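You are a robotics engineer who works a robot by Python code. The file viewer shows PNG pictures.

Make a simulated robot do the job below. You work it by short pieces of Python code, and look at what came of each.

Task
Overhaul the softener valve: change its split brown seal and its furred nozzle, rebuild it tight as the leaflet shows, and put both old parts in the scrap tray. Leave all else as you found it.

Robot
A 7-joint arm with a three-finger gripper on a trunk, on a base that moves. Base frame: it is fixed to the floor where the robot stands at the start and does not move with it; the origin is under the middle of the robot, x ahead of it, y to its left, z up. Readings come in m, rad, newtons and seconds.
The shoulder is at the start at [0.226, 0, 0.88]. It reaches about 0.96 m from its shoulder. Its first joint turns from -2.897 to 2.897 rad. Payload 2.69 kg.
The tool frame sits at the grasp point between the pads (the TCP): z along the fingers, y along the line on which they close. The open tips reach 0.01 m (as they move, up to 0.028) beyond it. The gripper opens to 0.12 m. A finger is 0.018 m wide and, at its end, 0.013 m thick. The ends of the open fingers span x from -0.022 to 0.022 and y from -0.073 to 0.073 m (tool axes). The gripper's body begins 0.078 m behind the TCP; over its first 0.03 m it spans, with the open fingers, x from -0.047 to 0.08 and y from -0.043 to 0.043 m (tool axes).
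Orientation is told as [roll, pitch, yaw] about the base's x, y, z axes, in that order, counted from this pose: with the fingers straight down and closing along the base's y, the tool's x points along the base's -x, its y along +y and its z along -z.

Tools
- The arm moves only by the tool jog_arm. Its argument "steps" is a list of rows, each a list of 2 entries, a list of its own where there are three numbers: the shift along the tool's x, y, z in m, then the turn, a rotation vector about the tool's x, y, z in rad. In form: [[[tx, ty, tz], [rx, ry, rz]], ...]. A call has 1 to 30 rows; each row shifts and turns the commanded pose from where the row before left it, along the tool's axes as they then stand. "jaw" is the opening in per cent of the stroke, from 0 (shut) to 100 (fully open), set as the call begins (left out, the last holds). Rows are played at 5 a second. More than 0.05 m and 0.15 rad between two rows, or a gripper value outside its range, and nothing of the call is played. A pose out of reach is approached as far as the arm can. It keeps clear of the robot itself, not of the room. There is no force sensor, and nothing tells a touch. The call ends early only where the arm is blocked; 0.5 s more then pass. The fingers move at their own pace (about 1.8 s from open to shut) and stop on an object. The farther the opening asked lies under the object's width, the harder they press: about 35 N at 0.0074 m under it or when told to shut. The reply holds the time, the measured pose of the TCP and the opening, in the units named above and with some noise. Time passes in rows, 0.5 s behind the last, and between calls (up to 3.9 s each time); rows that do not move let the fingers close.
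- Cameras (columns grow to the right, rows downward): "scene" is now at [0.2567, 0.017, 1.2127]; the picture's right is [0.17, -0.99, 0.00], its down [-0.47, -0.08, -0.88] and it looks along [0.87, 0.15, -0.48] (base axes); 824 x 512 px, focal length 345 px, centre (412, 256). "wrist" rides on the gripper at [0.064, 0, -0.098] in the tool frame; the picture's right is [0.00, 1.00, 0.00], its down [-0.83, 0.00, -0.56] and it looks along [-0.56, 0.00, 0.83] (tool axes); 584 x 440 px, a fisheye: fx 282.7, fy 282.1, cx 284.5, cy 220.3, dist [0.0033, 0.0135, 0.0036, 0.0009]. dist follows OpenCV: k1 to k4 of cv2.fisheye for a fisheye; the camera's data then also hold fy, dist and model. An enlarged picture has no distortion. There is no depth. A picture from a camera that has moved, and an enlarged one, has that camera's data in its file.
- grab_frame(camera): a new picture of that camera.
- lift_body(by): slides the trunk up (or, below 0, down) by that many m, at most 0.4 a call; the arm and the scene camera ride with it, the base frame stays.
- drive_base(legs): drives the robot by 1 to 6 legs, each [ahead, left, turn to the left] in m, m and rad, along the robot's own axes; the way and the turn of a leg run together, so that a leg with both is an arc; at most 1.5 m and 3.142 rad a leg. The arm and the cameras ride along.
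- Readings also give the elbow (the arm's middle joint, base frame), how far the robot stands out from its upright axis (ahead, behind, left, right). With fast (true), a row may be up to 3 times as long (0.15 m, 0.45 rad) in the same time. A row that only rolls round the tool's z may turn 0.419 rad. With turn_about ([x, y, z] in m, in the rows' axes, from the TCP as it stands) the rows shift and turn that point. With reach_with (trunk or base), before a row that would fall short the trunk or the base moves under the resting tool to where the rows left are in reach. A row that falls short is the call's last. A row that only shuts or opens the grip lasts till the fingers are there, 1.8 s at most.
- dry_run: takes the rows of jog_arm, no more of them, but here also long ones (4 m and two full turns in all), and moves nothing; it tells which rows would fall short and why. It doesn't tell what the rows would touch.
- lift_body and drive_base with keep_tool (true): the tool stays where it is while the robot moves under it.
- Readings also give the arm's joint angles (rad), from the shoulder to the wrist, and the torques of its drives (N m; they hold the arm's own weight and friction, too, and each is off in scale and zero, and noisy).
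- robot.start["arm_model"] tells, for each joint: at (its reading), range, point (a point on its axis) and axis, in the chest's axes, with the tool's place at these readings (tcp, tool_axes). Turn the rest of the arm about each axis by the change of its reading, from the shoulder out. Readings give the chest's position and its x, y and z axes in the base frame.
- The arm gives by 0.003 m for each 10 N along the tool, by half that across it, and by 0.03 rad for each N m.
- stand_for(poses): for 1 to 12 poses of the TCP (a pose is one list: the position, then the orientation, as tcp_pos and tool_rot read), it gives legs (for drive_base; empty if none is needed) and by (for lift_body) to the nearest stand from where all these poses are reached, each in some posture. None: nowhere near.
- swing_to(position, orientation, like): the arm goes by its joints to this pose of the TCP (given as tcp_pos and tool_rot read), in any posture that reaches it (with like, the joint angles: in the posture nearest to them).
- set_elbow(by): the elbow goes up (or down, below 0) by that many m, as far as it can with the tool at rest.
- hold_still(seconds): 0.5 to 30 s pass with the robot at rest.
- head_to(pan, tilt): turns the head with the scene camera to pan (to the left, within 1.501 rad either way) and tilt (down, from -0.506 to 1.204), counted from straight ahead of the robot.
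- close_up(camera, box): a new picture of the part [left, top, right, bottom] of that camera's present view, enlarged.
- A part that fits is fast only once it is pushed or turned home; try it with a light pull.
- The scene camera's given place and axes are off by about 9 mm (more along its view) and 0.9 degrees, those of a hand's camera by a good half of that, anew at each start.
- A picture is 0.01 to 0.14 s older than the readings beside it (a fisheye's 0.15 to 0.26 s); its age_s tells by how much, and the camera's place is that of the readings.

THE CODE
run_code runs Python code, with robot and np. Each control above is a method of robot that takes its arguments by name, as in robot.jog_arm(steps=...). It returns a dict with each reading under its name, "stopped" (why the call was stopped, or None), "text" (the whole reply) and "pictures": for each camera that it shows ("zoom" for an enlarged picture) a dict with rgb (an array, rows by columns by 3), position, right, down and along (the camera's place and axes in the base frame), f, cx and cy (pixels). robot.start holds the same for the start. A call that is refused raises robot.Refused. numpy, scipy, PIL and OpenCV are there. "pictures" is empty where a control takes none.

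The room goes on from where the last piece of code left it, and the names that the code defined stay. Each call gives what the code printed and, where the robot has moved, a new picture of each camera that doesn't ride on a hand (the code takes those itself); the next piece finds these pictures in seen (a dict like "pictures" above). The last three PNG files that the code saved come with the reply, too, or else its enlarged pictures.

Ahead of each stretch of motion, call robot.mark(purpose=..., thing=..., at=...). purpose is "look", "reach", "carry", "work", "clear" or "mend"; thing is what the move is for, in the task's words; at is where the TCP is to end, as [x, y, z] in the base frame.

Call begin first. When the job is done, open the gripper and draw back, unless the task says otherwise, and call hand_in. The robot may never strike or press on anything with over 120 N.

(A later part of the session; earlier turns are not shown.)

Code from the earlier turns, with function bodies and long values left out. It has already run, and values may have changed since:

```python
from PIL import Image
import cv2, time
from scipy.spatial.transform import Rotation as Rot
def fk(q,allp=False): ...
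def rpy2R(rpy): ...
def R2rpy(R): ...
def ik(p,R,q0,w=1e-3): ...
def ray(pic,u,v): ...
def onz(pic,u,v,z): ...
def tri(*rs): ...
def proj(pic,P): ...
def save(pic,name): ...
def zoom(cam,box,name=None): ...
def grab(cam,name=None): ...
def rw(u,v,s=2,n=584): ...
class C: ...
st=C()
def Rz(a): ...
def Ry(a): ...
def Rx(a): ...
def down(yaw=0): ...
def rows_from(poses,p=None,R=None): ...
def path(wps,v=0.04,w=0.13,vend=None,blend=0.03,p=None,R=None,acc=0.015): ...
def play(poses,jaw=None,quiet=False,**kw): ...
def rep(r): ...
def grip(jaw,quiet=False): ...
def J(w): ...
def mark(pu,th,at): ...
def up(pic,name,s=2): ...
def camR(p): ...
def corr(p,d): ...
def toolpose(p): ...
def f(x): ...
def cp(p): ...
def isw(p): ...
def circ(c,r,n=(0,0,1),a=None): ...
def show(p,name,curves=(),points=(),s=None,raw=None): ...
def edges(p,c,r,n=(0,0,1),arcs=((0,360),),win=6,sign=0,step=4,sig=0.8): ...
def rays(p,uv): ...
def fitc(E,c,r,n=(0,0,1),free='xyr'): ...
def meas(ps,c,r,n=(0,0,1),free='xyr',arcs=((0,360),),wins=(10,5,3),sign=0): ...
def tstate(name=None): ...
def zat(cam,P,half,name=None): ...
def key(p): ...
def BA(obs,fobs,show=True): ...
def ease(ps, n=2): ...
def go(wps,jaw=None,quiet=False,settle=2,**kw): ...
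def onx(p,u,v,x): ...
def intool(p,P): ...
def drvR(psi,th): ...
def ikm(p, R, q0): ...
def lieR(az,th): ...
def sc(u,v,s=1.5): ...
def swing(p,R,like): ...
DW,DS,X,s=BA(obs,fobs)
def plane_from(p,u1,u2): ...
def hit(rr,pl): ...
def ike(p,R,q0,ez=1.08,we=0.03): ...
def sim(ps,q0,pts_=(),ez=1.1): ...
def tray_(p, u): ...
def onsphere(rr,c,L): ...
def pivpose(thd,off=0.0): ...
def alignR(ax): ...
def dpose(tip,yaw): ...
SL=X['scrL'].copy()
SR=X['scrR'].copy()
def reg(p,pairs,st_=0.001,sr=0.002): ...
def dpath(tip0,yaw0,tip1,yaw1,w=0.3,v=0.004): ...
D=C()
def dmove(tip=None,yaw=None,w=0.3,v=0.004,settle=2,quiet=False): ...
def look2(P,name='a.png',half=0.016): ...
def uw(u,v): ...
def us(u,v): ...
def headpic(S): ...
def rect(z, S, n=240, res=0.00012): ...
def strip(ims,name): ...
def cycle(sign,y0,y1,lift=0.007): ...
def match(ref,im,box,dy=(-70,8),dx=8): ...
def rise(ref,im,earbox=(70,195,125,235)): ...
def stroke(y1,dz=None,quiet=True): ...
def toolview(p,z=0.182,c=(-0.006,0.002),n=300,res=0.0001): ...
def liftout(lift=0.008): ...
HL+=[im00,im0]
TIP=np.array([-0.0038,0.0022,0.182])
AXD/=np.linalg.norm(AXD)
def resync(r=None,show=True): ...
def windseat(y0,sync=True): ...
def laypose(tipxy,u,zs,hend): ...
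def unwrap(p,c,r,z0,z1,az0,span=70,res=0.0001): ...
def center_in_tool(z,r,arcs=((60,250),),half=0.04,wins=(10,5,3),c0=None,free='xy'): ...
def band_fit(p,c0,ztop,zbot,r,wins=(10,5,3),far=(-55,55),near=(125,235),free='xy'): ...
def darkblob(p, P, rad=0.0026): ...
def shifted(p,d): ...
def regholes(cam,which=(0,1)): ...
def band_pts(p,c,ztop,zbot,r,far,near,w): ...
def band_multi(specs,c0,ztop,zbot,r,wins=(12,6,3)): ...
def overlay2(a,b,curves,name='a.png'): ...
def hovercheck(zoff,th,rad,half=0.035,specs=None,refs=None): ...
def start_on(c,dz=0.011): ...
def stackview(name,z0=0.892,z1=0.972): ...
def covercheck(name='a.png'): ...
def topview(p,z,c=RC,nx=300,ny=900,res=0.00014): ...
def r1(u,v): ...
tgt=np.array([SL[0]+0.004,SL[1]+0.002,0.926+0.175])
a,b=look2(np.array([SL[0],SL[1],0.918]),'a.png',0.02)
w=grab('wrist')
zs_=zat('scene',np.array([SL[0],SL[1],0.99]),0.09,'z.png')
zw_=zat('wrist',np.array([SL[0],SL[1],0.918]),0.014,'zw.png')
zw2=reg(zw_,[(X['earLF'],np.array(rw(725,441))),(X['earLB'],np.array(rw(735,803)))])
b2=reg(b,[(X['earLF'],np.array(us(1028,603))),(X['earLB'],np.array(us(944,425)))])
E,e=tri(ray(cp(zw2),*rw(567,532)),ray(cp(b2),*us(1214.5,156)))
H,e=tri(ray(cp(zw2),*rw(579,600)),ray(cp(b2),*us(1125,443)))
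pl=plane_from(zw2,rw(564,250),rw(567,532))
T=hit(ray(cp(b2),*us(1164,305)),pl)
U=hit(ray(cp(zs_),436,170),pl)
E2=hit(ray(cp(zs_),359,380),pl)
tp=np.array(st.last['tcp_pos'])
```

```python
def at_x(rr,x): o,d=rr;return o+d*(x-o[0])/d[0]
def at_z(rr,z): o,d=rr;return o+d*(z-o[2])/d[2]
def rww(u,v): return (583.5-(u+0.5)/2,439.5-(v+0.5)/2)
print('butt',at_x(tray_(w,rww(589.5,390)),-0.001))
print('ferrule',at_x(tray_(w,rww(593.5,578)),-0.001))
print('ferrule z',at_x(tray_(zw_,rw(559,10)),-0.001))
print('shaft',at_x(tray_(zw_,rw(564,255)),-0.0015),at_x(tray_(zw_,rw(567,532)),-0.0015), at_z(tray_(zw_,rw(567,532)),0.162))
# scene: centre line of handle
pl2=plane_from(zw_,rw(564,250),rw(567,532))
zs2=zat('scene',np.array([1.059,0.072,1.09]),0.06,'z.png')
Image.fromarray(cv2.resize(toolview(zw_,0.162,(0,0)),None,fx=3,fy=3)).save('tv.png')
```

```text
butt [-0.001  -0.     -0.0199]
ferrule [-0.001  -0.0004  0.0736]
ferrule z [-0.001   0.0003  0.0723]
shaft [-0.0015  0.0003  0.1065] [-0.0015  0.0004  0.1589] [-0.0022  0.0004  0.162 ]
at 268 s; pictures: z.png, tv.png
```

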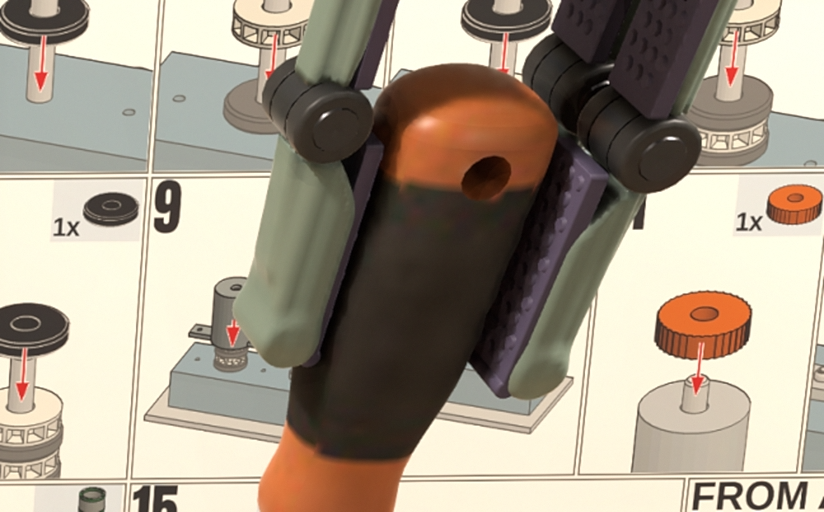

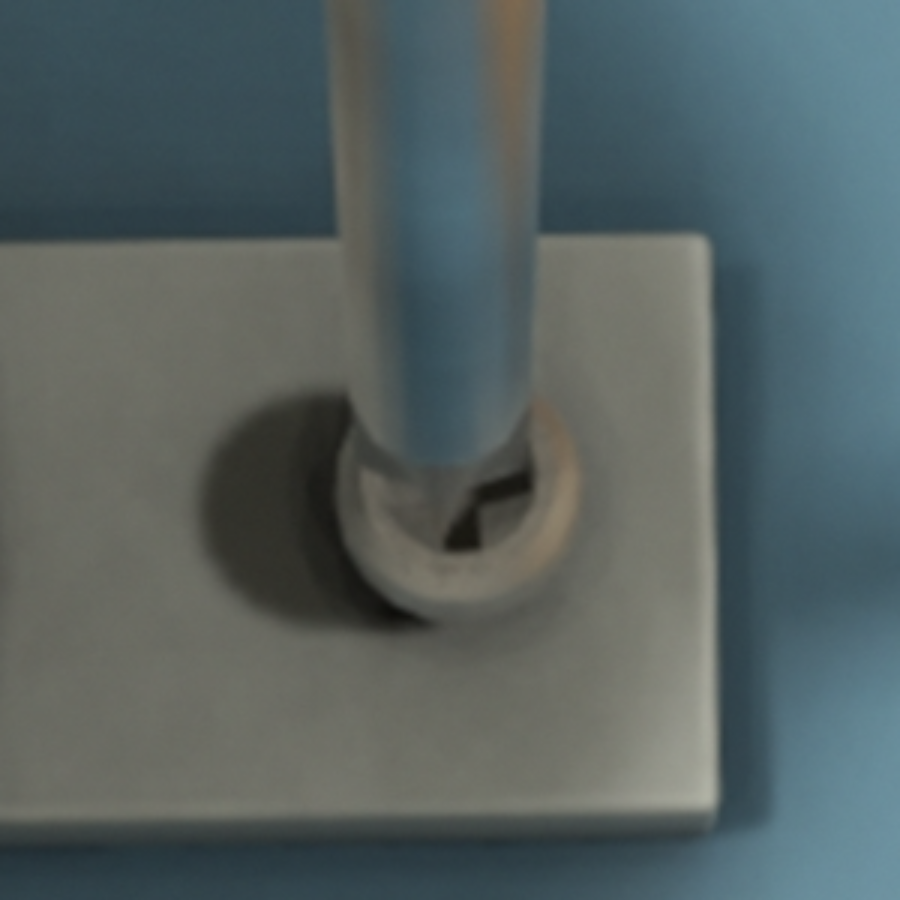

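```python
TIP=np.array([-0.0022,0.0004,0.177]);AXD=np.array([0,0.002,1.0]);AXD/=np.linalg.norm(AXD)
resync()
D.tip=st.p+st.R@TIP;D.yaw=np.pi;print(D.tip)
HLh=np.array([1.0553,0.0720,0.9106])
Y0=np.radians(276)
mark('reach','left screw',dpose(HLh+[0,0,-0.004],Y0)[0])
r=dmove(HLh+[0,0,0.0045],Y0,w=0.36)
a,b=look2(HLh+[0,0,0.003],'a.png',0.014)
tstate()
```

```text
resync [ 0.5 -2.  -2.3]
[1.0574 0.0714 0.9217]
t 270.0 cmd [1.055  0.0742 1.0921] err mm [-0.6  0.3  0.6] rot err [ 0.003 -0.004 -0.003] w 0.0318 
   q [-0.113, 2.051, 1.419, 1.051, 1.21, 1.927, -2.714] tau [-0.15, 20.19, -7.99, -2.6, -0.07, -0.02, -0.05]
cam-tool [1.0545 0.0746 1.0936] err mm [-0.57  0.38  1.45] rot err mrad [ 2.7 -3.5 -3.8]
at 270 s; pictures: scene, a.png
```

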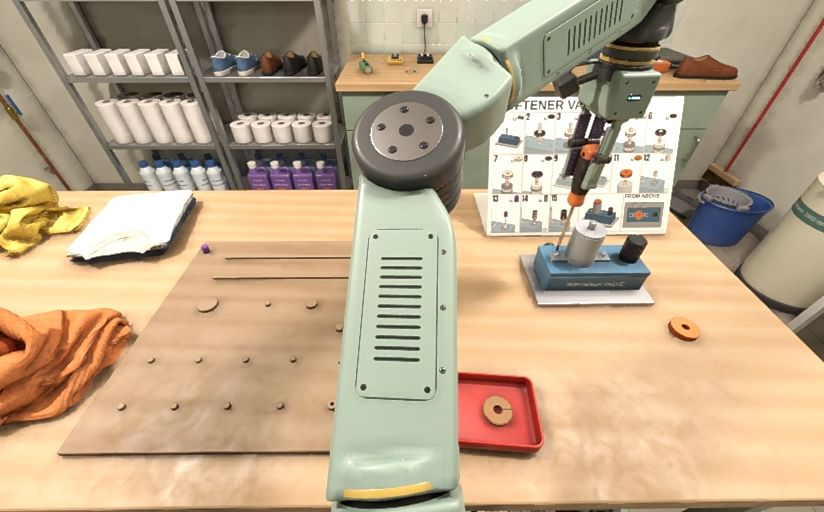

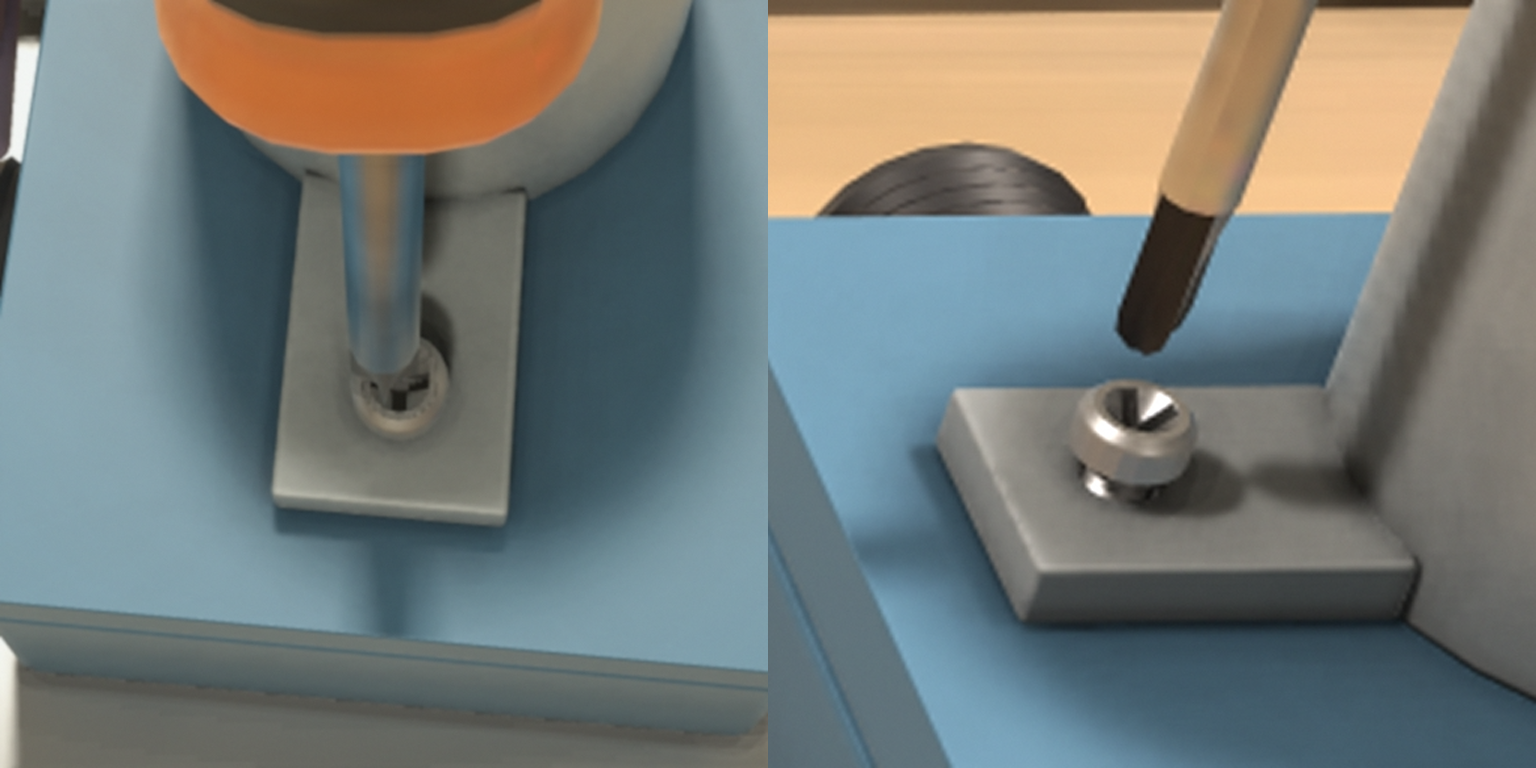

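```python
def relcheck(a,b,Ew,Hw,Es,Ts,Hs,H):
    a2=reg(a,[(H,np.array(uw(*Hw)))]);b2=reg(b,[(H,np.array(us(*Hs)))])
    E,e=tri(ray(cp(a2),*uw(*Ew)),ray(cp(b2),*us(*Es)))
    o,d=ray(cp(b2),*us(*Ts));t=((E-o)[:2]@d[:2])/(d[:2]@d[:2]);T=o+t*d
    print('E-H mm',np.round((E-H)*1e3,1),'res',np.round(e*1e3,2),'T-H',np.round((T-H)*1e3,1),'E in tool',np.round(intool(a2,E)*1e3,1));return E-H,T-H
relcheck(a,b,(384,339),(399,386),(1195,205),(1143,351),(1135,405),HLh)
```

```text
E-H mm [ 1.2  0.4 19.5] res [0.02 0.02] T-H [1.1 0.3 4.7] E in tool [ -2.7   0.3 163.5]
at 270 s; pictures: none, as the robot has not moved
```

```python
seat=HLh+[-0.0009,-0.0003,-0.0040]
play([dpose(np.r_[seat[:2],z],Y0) for z in (HLh[2]+0.0025,HLh[2],HLh[2]-0.0025,seat[2]+0.0003,seat[2])]);D.tip=seat.copy()
a,b=look2(HLh+[0,0,0.003],'a.png',0.014)
tstate()
```

```text
t 271.1 cmd [1.0541 0.0739 1.0836] err mm [ 0.1 -0.1  1.5] rot err [ 0.001 -0.004 -0.005] w 0.0318 
   q [-0.122, 2.04, 1.421, 1.079, 1.21, 1.909, -2.724] tau [-0.19, 20.13, -8.37, -3.42, -0.08, 0.26, -0.06]
cam-tool [1.0543 0.0735 1.0847] err mm [ 0.2  -0.37  1.09] rot err mrad [ 2.3 -5.5 -5.6]
at 271 s; pictures: scene, a.png
```

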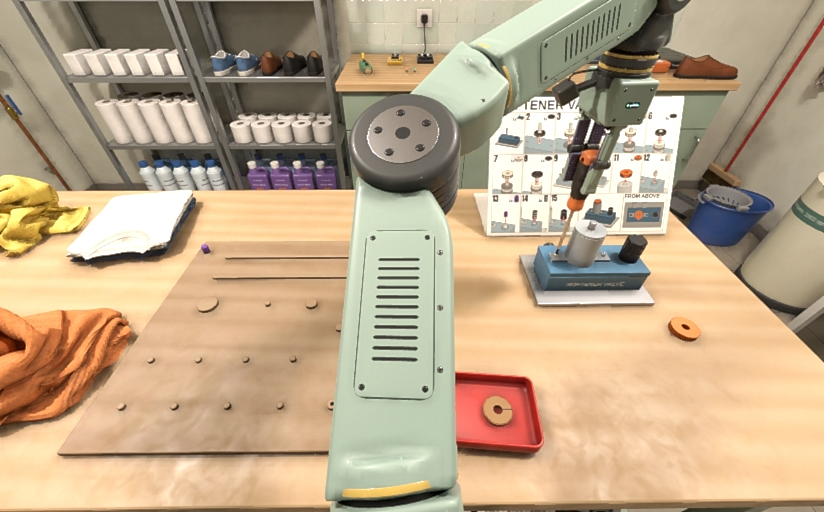

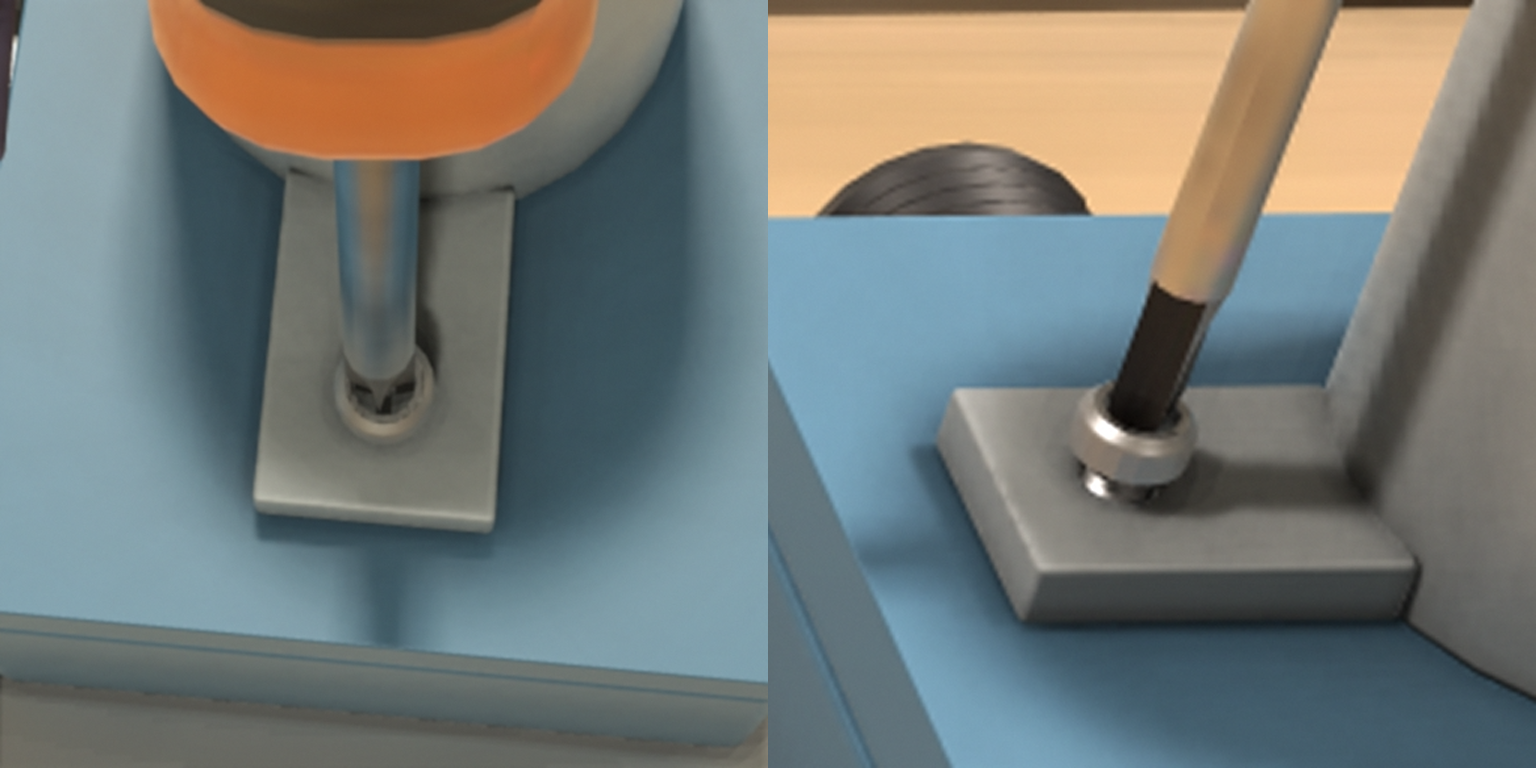

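```python
TL=[rect(headpic(SL),SL)]
mark('work','left screw',st.p)
r=stroke(np.radians(6),dz=-0.0014,quiet=False)
TL.append(rect(headpic(SL),SL));strip([HL[0]]+TL,'st.png')
print([rise(HL[0],t) for t in TL])
a,b=look2(HLh+[0,0,0.003],'a.png',0.014)
```

```text
t 274.5 cmd [1.0522 0.0714 1.0822] err mm [ 0.9 -0.4  1.2] rot err [0.002 0.001 0.   ] w 0.0318 
   q [-0.091, 1.929, 1.243, 1.08, 1.386, 2.018, 1.946] tau [0.25, 20.36, -8.27, -0.7, -0.45, 0.15, -0.06]
[(np.float64(3.04), np.float64(-0.36), np.float32(0.97), np.float32(1.0)), (np.float64(2.38), np.float64(-0.24), np.float32(0.97), np.float32(1.0))]
at 274 s; pictures: scene, st.png, a.png
```

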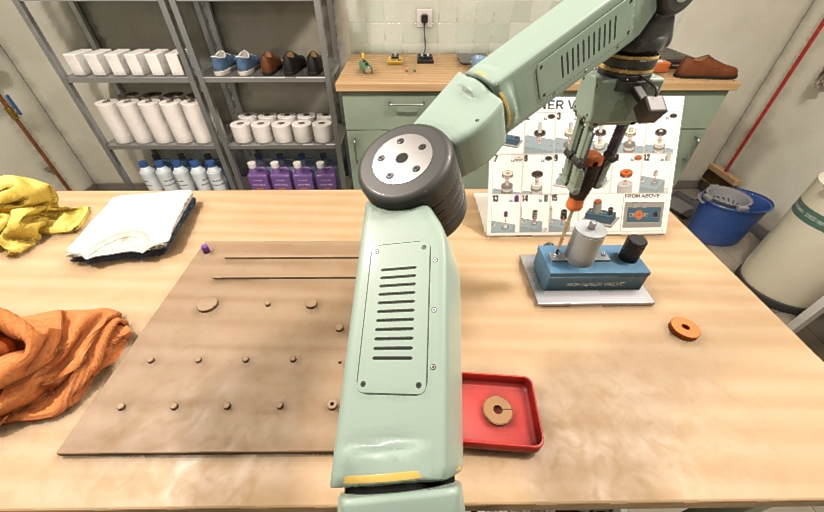

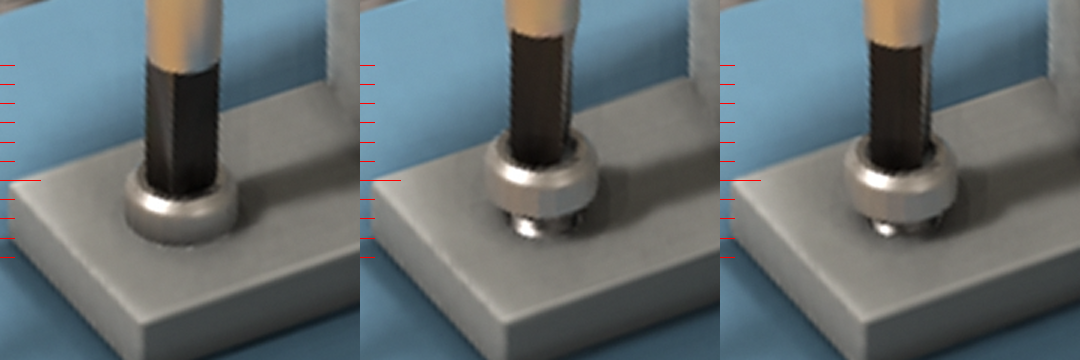

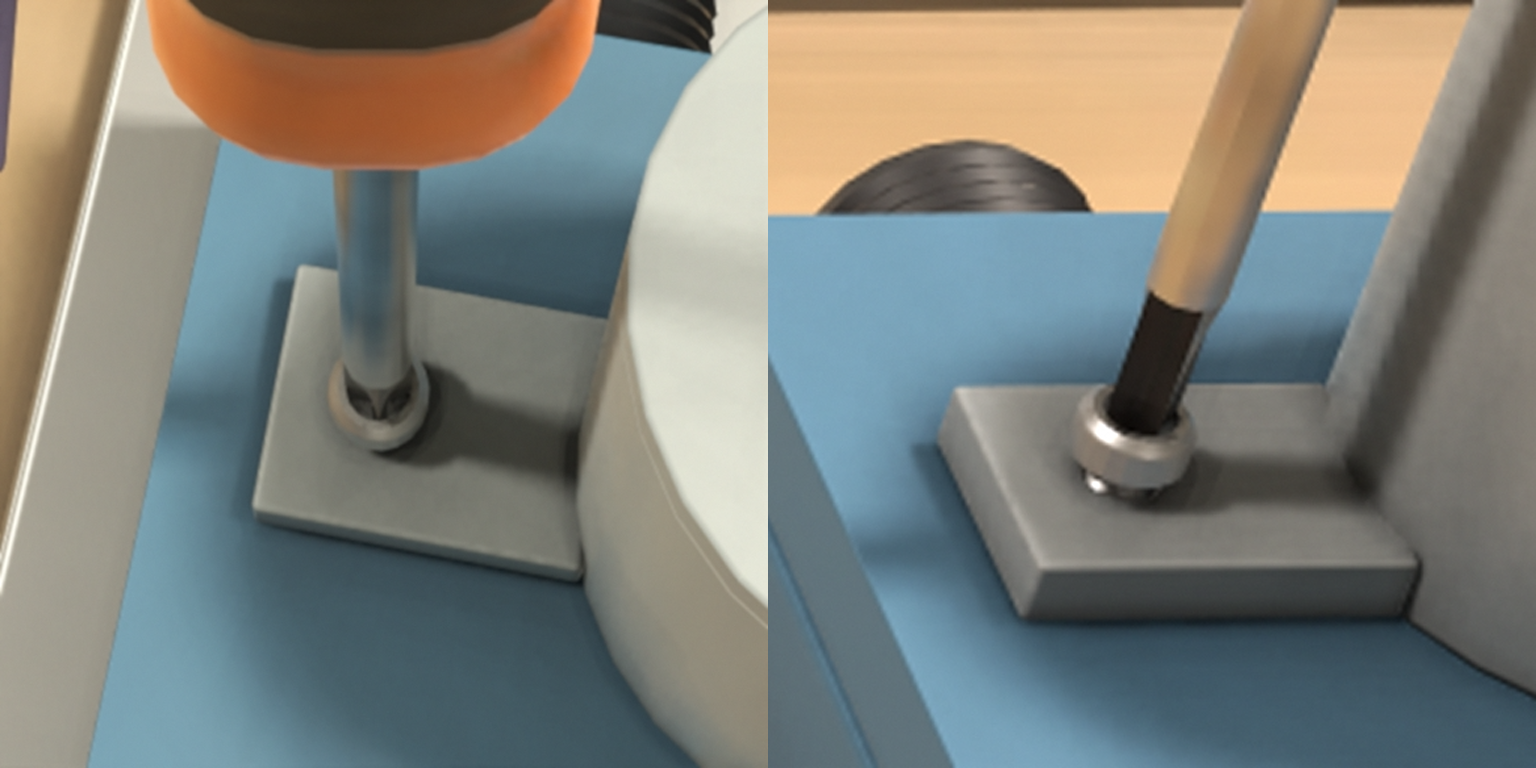

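```python
def cycle(y1=np.radians(6),dz=None):
    liftout(0.008);windseat(Y0)
    e=np.array(st.last['tcp_pos'])-st.p
    print('seat err',np.round(e*1e3,1))
    if e[2]>0.0032: raise RuntimeError('tip high')
    return stroke(y1,dz,quiet=False)
r=cycle()
TL.append(rect(headpic(SL),SL));strip([HL[0]]+TL[-2:],'st.png')
print([rise(HL[0],t)[:2] for t in TL])
a,b=look2(HLh+[0,0,0.003],'a.png',0.014)
```

```text
resync [ 0.5 -0.1  3.2]
seat err [-0.8 -1.   1.2]
t 282.4 cmd [1.0522 0.0714 1.0816] err mm [-0.9 -0.4  2.2] rot err [ 0.    -0.003 -0.002] w 0.0318 
   q [-0.101, 1.944, 1.265, 1.091, 1.36, 1.998, 1.944] tau [0.43, 16.89, -6.5, -1.34, -0.37, 0.35, -0.06]
[(np.float64(3.04), np.float64(-0.36)), (np.float64(2.38), np.float64(-0.24)), (np.float64(1.81), np.float64(-0.36))]
at 282 s; pictures: scene, st.png, a.png
```

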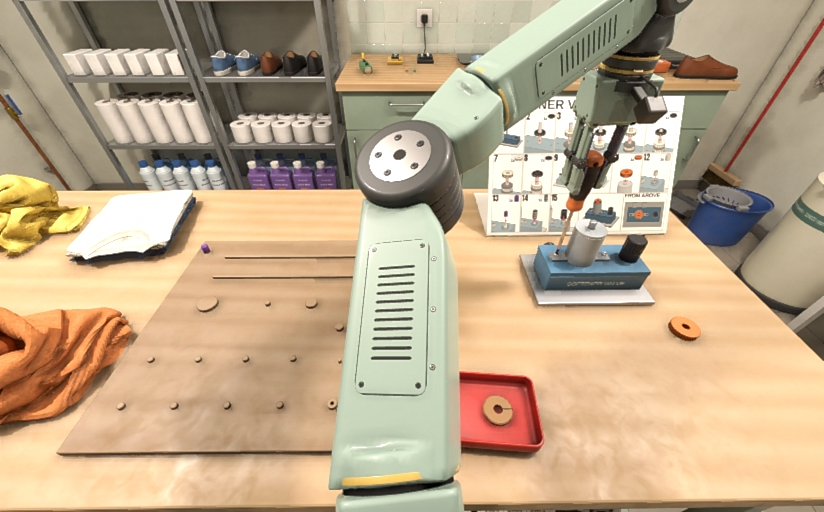

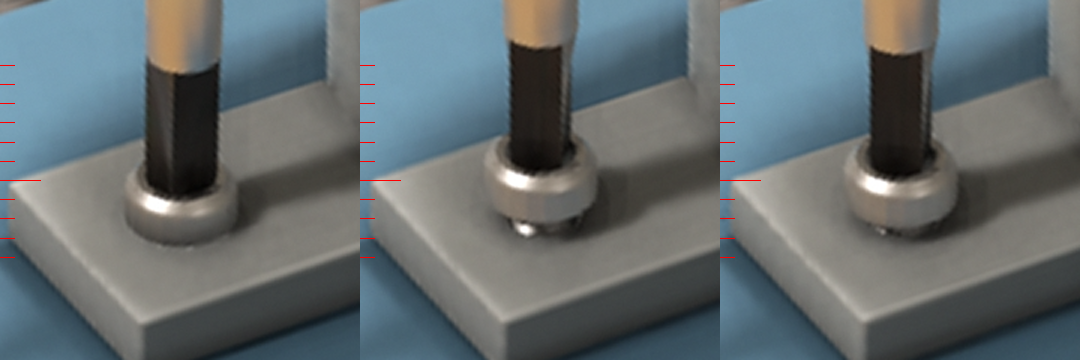

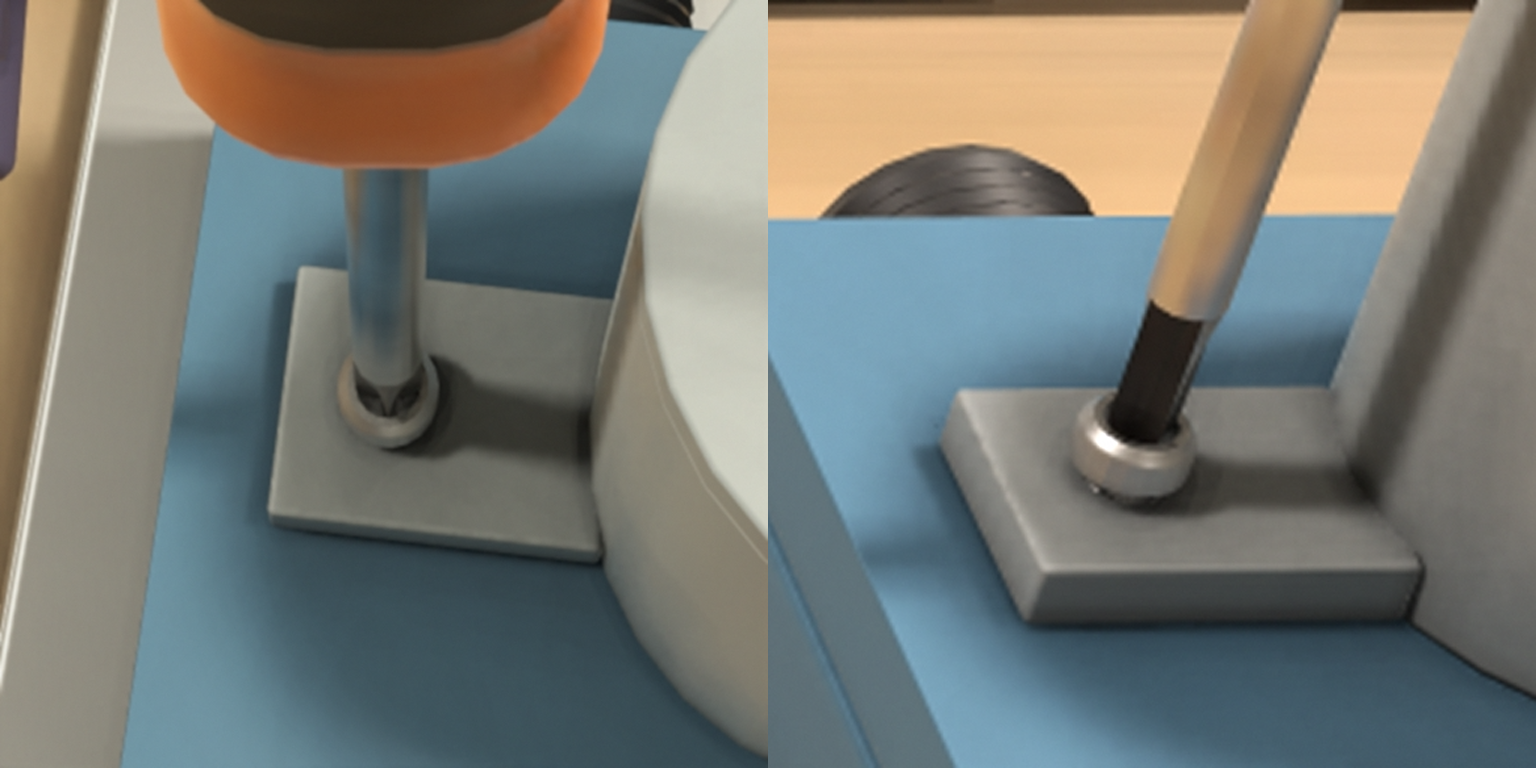

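```python
for k in range(2):
    r=cycle()
    TL.append(rect(headpic(SL),SL));h=rise(HL[0],TL[-1]);print(h)
    if h[0]>rise(HL[0],TL[-2])[0]-0.3: print('no advance');break
strip([HL[0]]+TL[-2:],'st.png')
a,b=look2(HLh+[0,0,0.001],'a.png',0.014)
```

```text
resync [ 0.1  1.2 -0.3]
seat err [ 0.3 -0.1  2.4]
t 290.6 cmd [1.0522 0.0714 1.081 ] err mm [-0.9  0.1  1.6] rot err [ 0.008 -0.004  0.002] w 0.0318 
   q [-0.091, 1.936, 1.253, 1.084, 1.379, 2.012, 1.939] tau [0.46, 18.12, -7.08, -1.1, -0.34, -0.46, -0.05]
(np.float64(1.12), np.float64(-0.12), np.float32(0.98), np.float32(1.0))
resync [ 0.8 -3.3 -1.2]
seat err [-0.7  0.5  3.8]
Traceback (most recent call last):
  File "code116", line 2, in <module>
    r=cycle()
  File "code115", line 5, in cycle
    if e[2]>0.0032: raise RuntimeError('tip high')
                    ^^^^^^^^^^^^^^^^^^^^^^^^^^^^^^
RuntimeError: tip high
at 295 s; pictures: scene, 704_zoom.png
```

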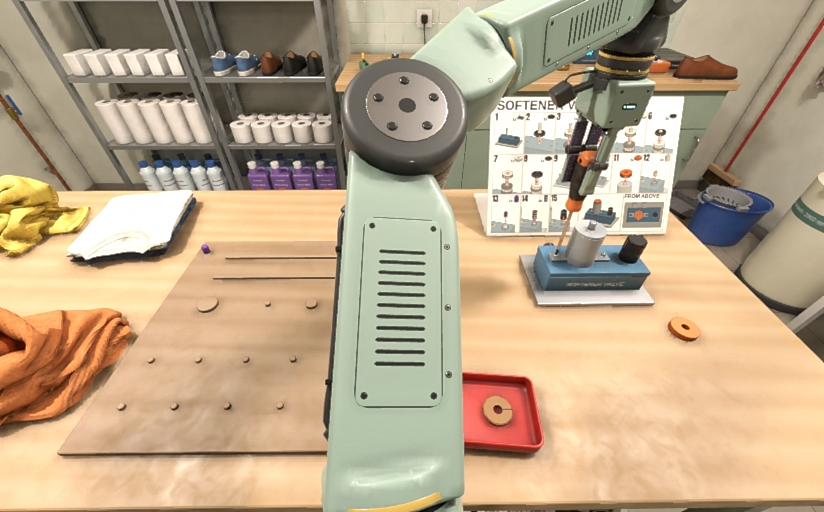

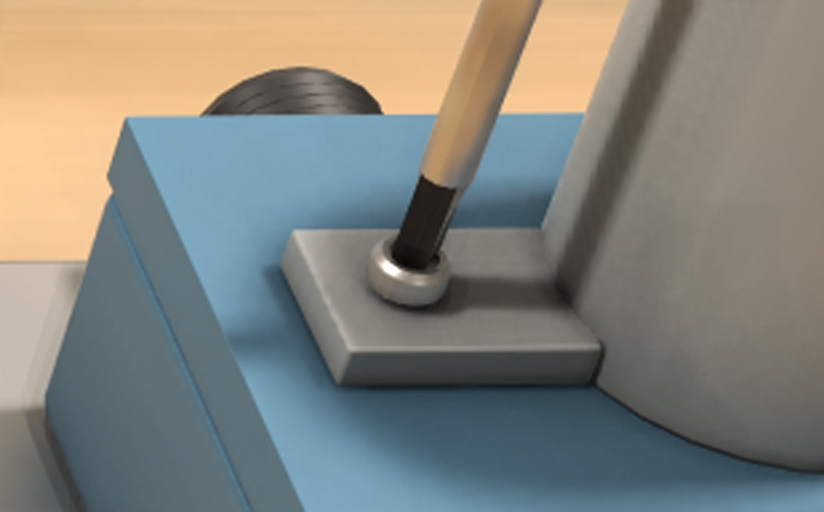

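```python
a,b=look2(HLh+[0,0,0.001],'a.png',0.014)
tstate();rep(st.last)
t_=rect(headpic(SL),SL);strip([HL[0],TL[-1],t_],'st.png')
```

```text
cam-tool [1.0533 0.076  1.085 ] err mm [-0.78  2.16  3.96] rot err mrad [-6.7 -5.1 -3.1]
t 295.1 cmd [1.0541 0.0739 1.081 ] err mm [-0.7  0.5  3.8] rot err [-0.006 -0.005 -0.003] w 0.0318 
   q [-0.148, 2.157, 1.606, 1.098, 1.023, 1.792, -2.676] tau [-0.15, 18.03, -6.08, -3.84, -0.16, 0.81, 0.0]
at 295 s; pictures: a.png, st.png
```

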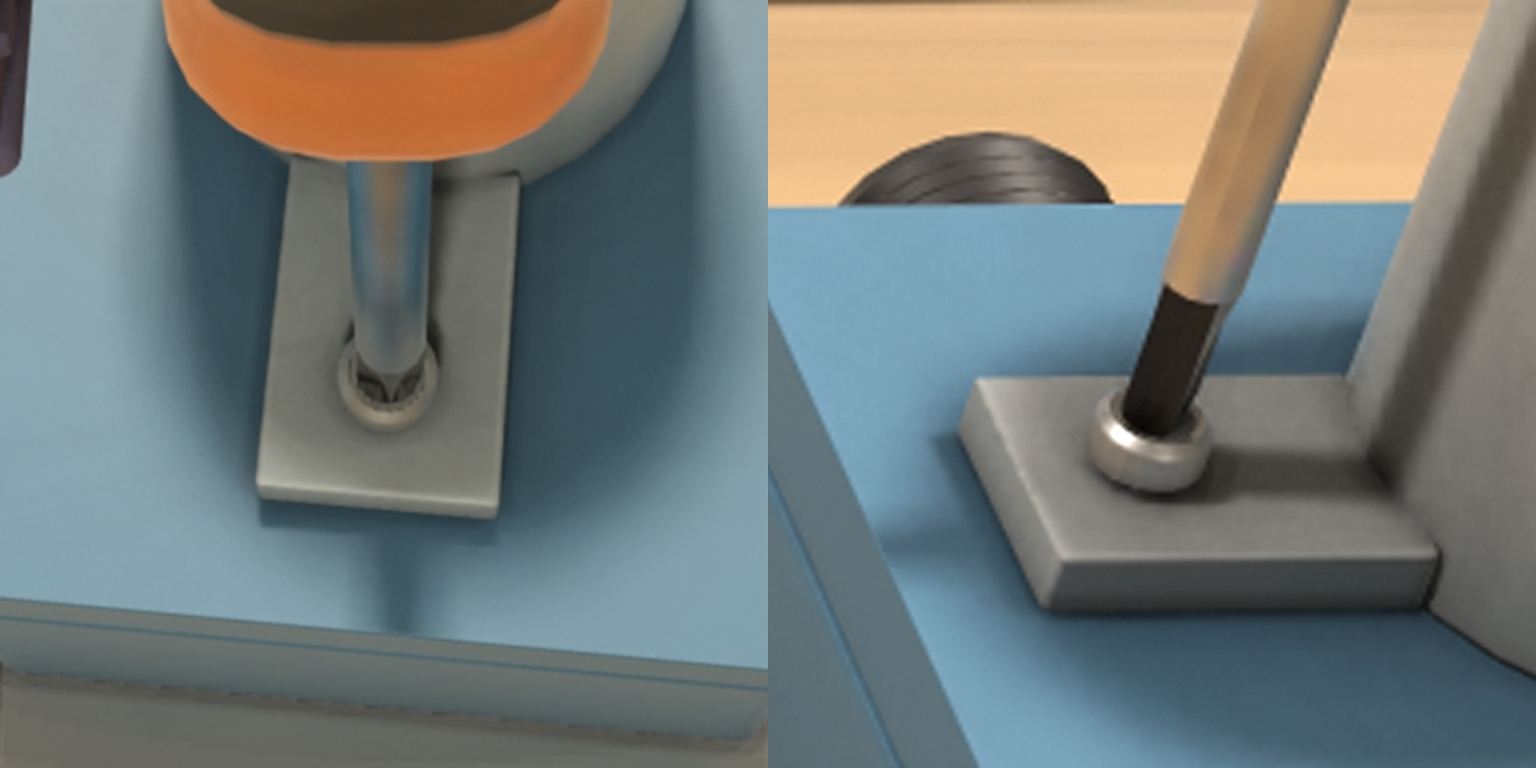

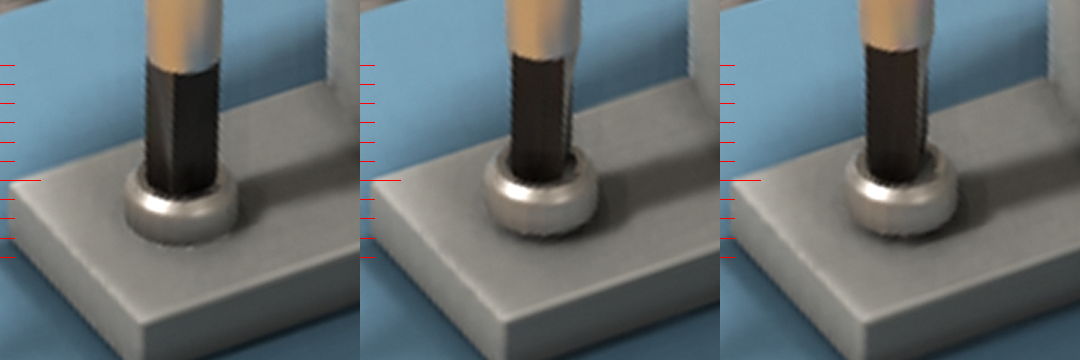

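```python
r=dmove(D.tip+[0,-0.0004,-0.0004],np.radians(6),w=0.36,settle=0)
TL.append(rect(headpic(SL),SL));print(rise(HL[0],TL[-1]))
strip([HL[0]]+TL[-2:],'st.png')
a,b=look2(HLh+[0,0,0.001],'a.png',0.014)
```

```text
t 298.7 cmd [1.0522 0.071  1.0806] err mm [0.9 1.1 1.9] rot err [-0.006 -0.002 -0.002] w 0.0318 
   q [-0.108, 1.927, 1.241, 1.103, 1.375, 2.004, 1.937] tau [0.35, 20.43, -7.94, -1.1, -0.36, 1.05, 0.04]
(np.float64(0.98), np.float64(-0.24), np.float32(0.99), np.float32(1.0))
at 299 s; pictures: scene, st.png, a.png
```

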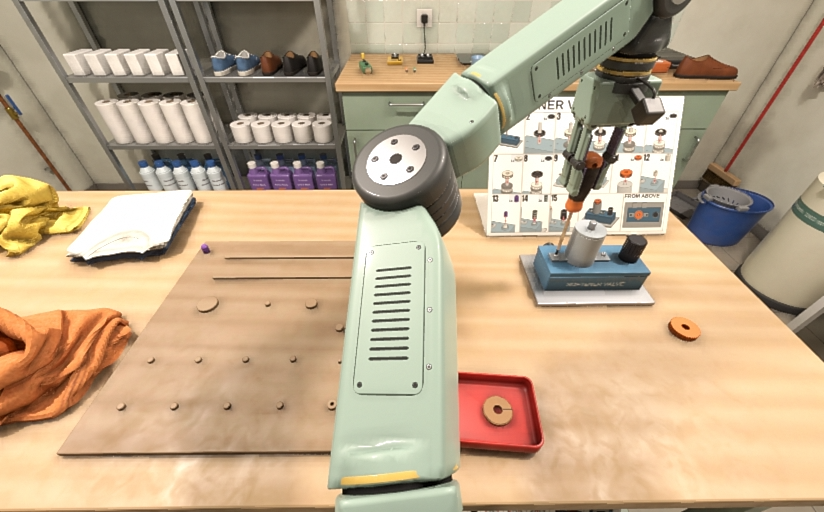

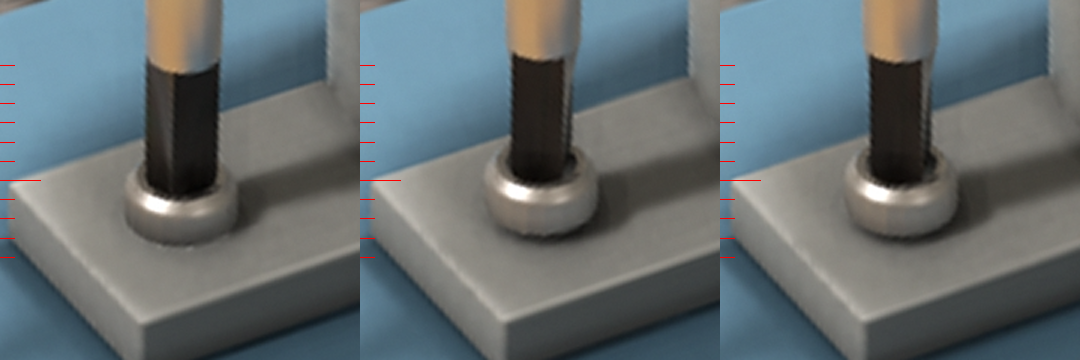

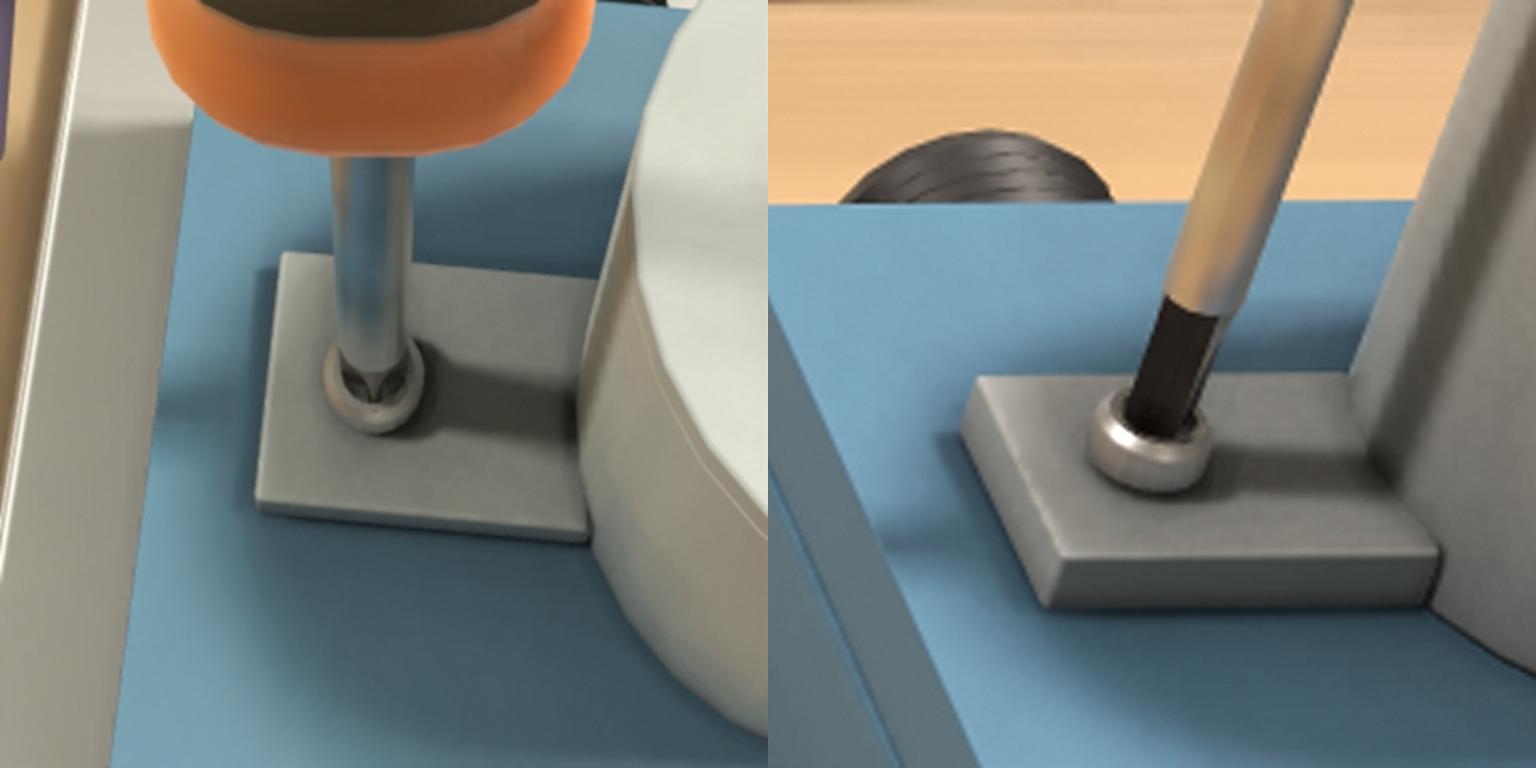

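```python
for k in range(5):
    g=robot.grab_frame(camera='wrist');print({kk:g[kk] for kk in g if kk in('tcp_pos','tool_rot','time_s','joint torques')}, np.round((toolpose(g['pictures']['wrist'])[0]-st.p)*1e3,1))
print(list(g.keys()));print(g['text'][:600])
for k in range(3): print(rise(HL[0],rect(headpic(SL),SL)))
for p_,R_,r_ in st.log[-14:]:
    print(r_['time_s'],np.round((np.array(r_['tcp_pos'])-p_)*1e3,1),np.round(Rot.from_matrix(rpy2R(r_['tool_rot'])@R_.T).as_rotvec()*1e3,1),r_['joint torques'],r_.get('chest'), r_['joint angles'][5])
```

```text
{} [0.5 2.5 2. ]
{} [0.5 2.5 2. ]
{} [0.5 2.5 2. ]
{} [0.5 2.5 2. ]
{} [0.5 2.5 2. ]
['stopped', 'text', 'taken', 'pictures']
taken
(np.float64(0.99), np.float64(-0.24), np.float32(0.99), np.float32(1.0))
(np.float64(0.99), np.float64(-0.24), np.float32(0.99), np.float32(1.0))
(np.float64(0.98), np.float64(-0.24), np.float32(0.99), np.float32(1.0))
271.1 [ 0.1 -0.1  1.5] [ 1.4 -3.9 -4.9] [-0.19, 20.13, -8.37, -3.42, -0.08, 0.26, -0.06] None 1.909
274.5 [ 0.9 -0.4  1.2] [1.9 1.2 0.3] [0.25, 20.36, -8.27, -0.7, -0.45, 0.15, -0.06] None 2.018
275.2 [0.2 0.6 2.1] [0.6 4.1 0.3] [0.68, 21.23, -7.56, -2.02, -0.01, 0.15, 0.01] None 2.018
278.1 [ 0.5 -0.1  3.2] [ 2.2 -1.8  0.1] [0.67, 20.29, -7.02, -4.33, -0.02, 0.18, -0.01] None 1.85
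279.0 [-0.8 -1.   1.2] [-2.4 -6.3 -4.9] [0.01, 17.45, -6.14, -3.08, -0.15, 0.15, -0.12] None 1.826
282.4 [-0.9 -0.4  2.2] [ 0.3 -3.  -1.7] [0.43, 16.89, -6.5, -1.34, -0.37, 0.35, -0.06] None 1.998
283.3 [-0.7 -0.1 -2. ] [ 1.4  6.2 -4.7] [0.38, 21.25, -8.0, -1.63, -0.06, 0.1, -0.09] None 2.009
286.2 [ 0.1  1.2 -0.3] [ 0.3 -3.  -0.9] [0.48, 20.21, -7.01, -5.03, -0.18, 0.06, -0.06] None 1.819
287.2 [ 0.3 -0.1  2.4] [ 3.5 -4.7 -1.9] [1.38, 17.36, -7.0, -4.34, -0.42, -0.04, -0.03] None 1.806
290.6 [-0.9  0.1  1.6] [ 8.5 -4.1  2.3] [0.46, 18.12, -7.08, -1.1, -0.34, -0.46, -0.05] None 2.012
291.4 [-0.9 -1.4  1.4] [-1.6 -4.2  0.3] [0.62, 21.63, -7.74, -1.43, -0.08, 0.14, 0.02] None 2.019
294.2 [ 0.8 -3.3 -1.2] [ 0.8  2.1 -4.9] [-0.31, 20.22, -7.26, -4.27, -0.08, -0.05, -0.06] None 1.813
295.1 [-0.7  0.5  3.8] [-5.6 -4.6 -2.9] [-0.15, 18.03, -6.08, -3.84, -0.16, 0.81, 0.0] None 1.792
298.7 [0.9 1.1 1.9] [-5.9 -1.6 -1.7] [0.35, 20.43, -7.94, -1.1, -0.36, 1.05, 0.04] None 2.004
at 299 s; pictures: 730_zoom.png, 732_zoom.png, 734_zoom.png
```

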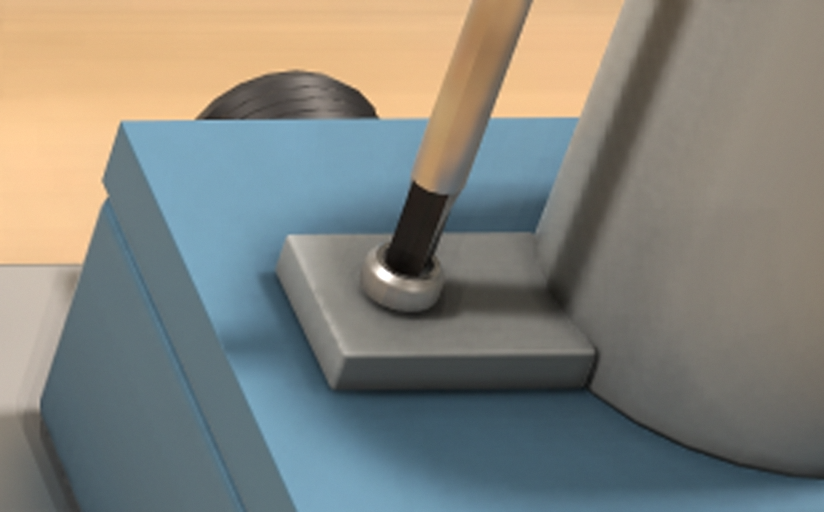

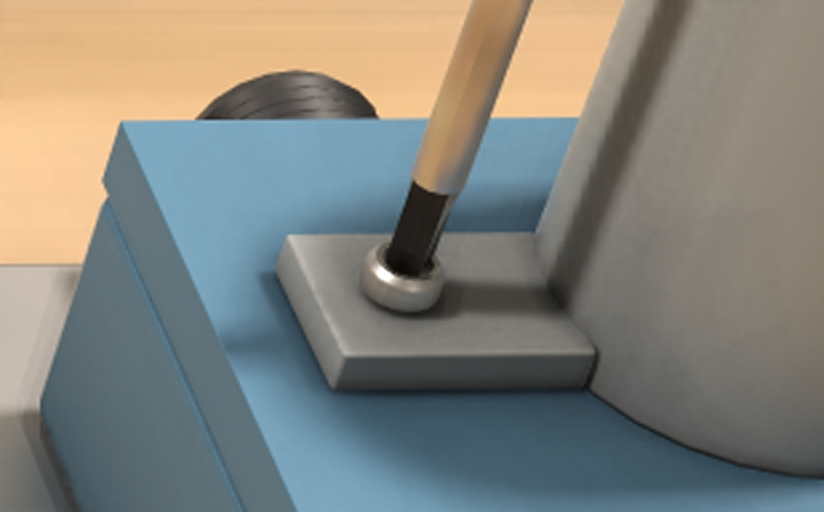

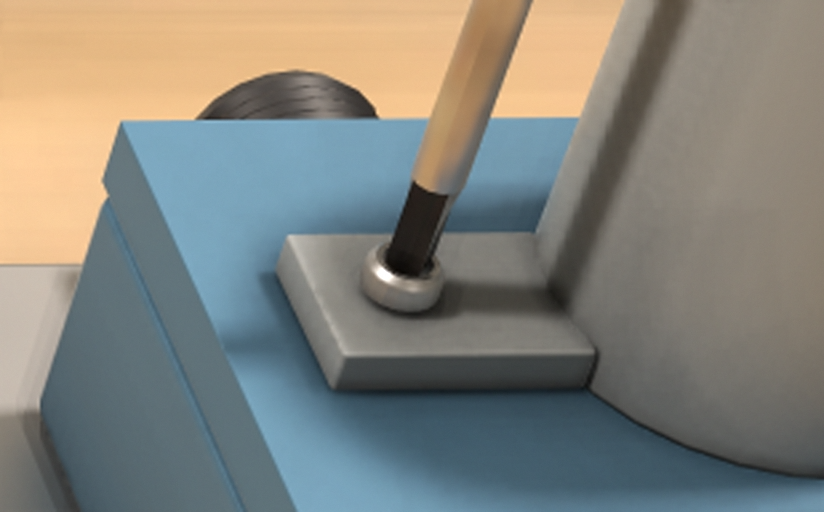

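```python
st.p=st.p+np.array([0,0.0016,0.0005])
liftout(0.008);e0=np.array(st.last['tcp_pos'])-st.p
windseat(Y0,sync=False)
for p_,R_,r_ in st.log[-3:]:
    print(r_['time_s'],np.round((np.array(r_['tcp_pos'])-p_)*1e3,1),np.round(Rot.from_matrix(rpy2R(r_['tool_rot'])@R_.T).as_rotvec()*1e3,1),r_['joint torques'])
t_=rect(headpic(SL),SL);strip([HL[0],TL[-1],t_],'st.png')
a,b=look2(HLh+[0,0,0.001],'a.png',0.014)
```

```text
299.5 [-1.5  1.9  0.7] [ 5.7  3.6 -2.7] [-0.23, 21.1, -8.12, -1.03, -0.13, -0.01, -0.07]
302.4 [0.1 0.7 0.2] [ 1.9  1.2 -6.9] [0.0, 20.14, -7.48, -4.35, -0.08, 0.08, -0.04]
303.4 [-0.5 -0.1  2.3] [ 4.5 -4.6 -1.9] [0.73, 19.1, -6.98, -4.2, -0.23, 0.08, -0.01]
at 303 s; pictures: scene, st.png, a.png
```

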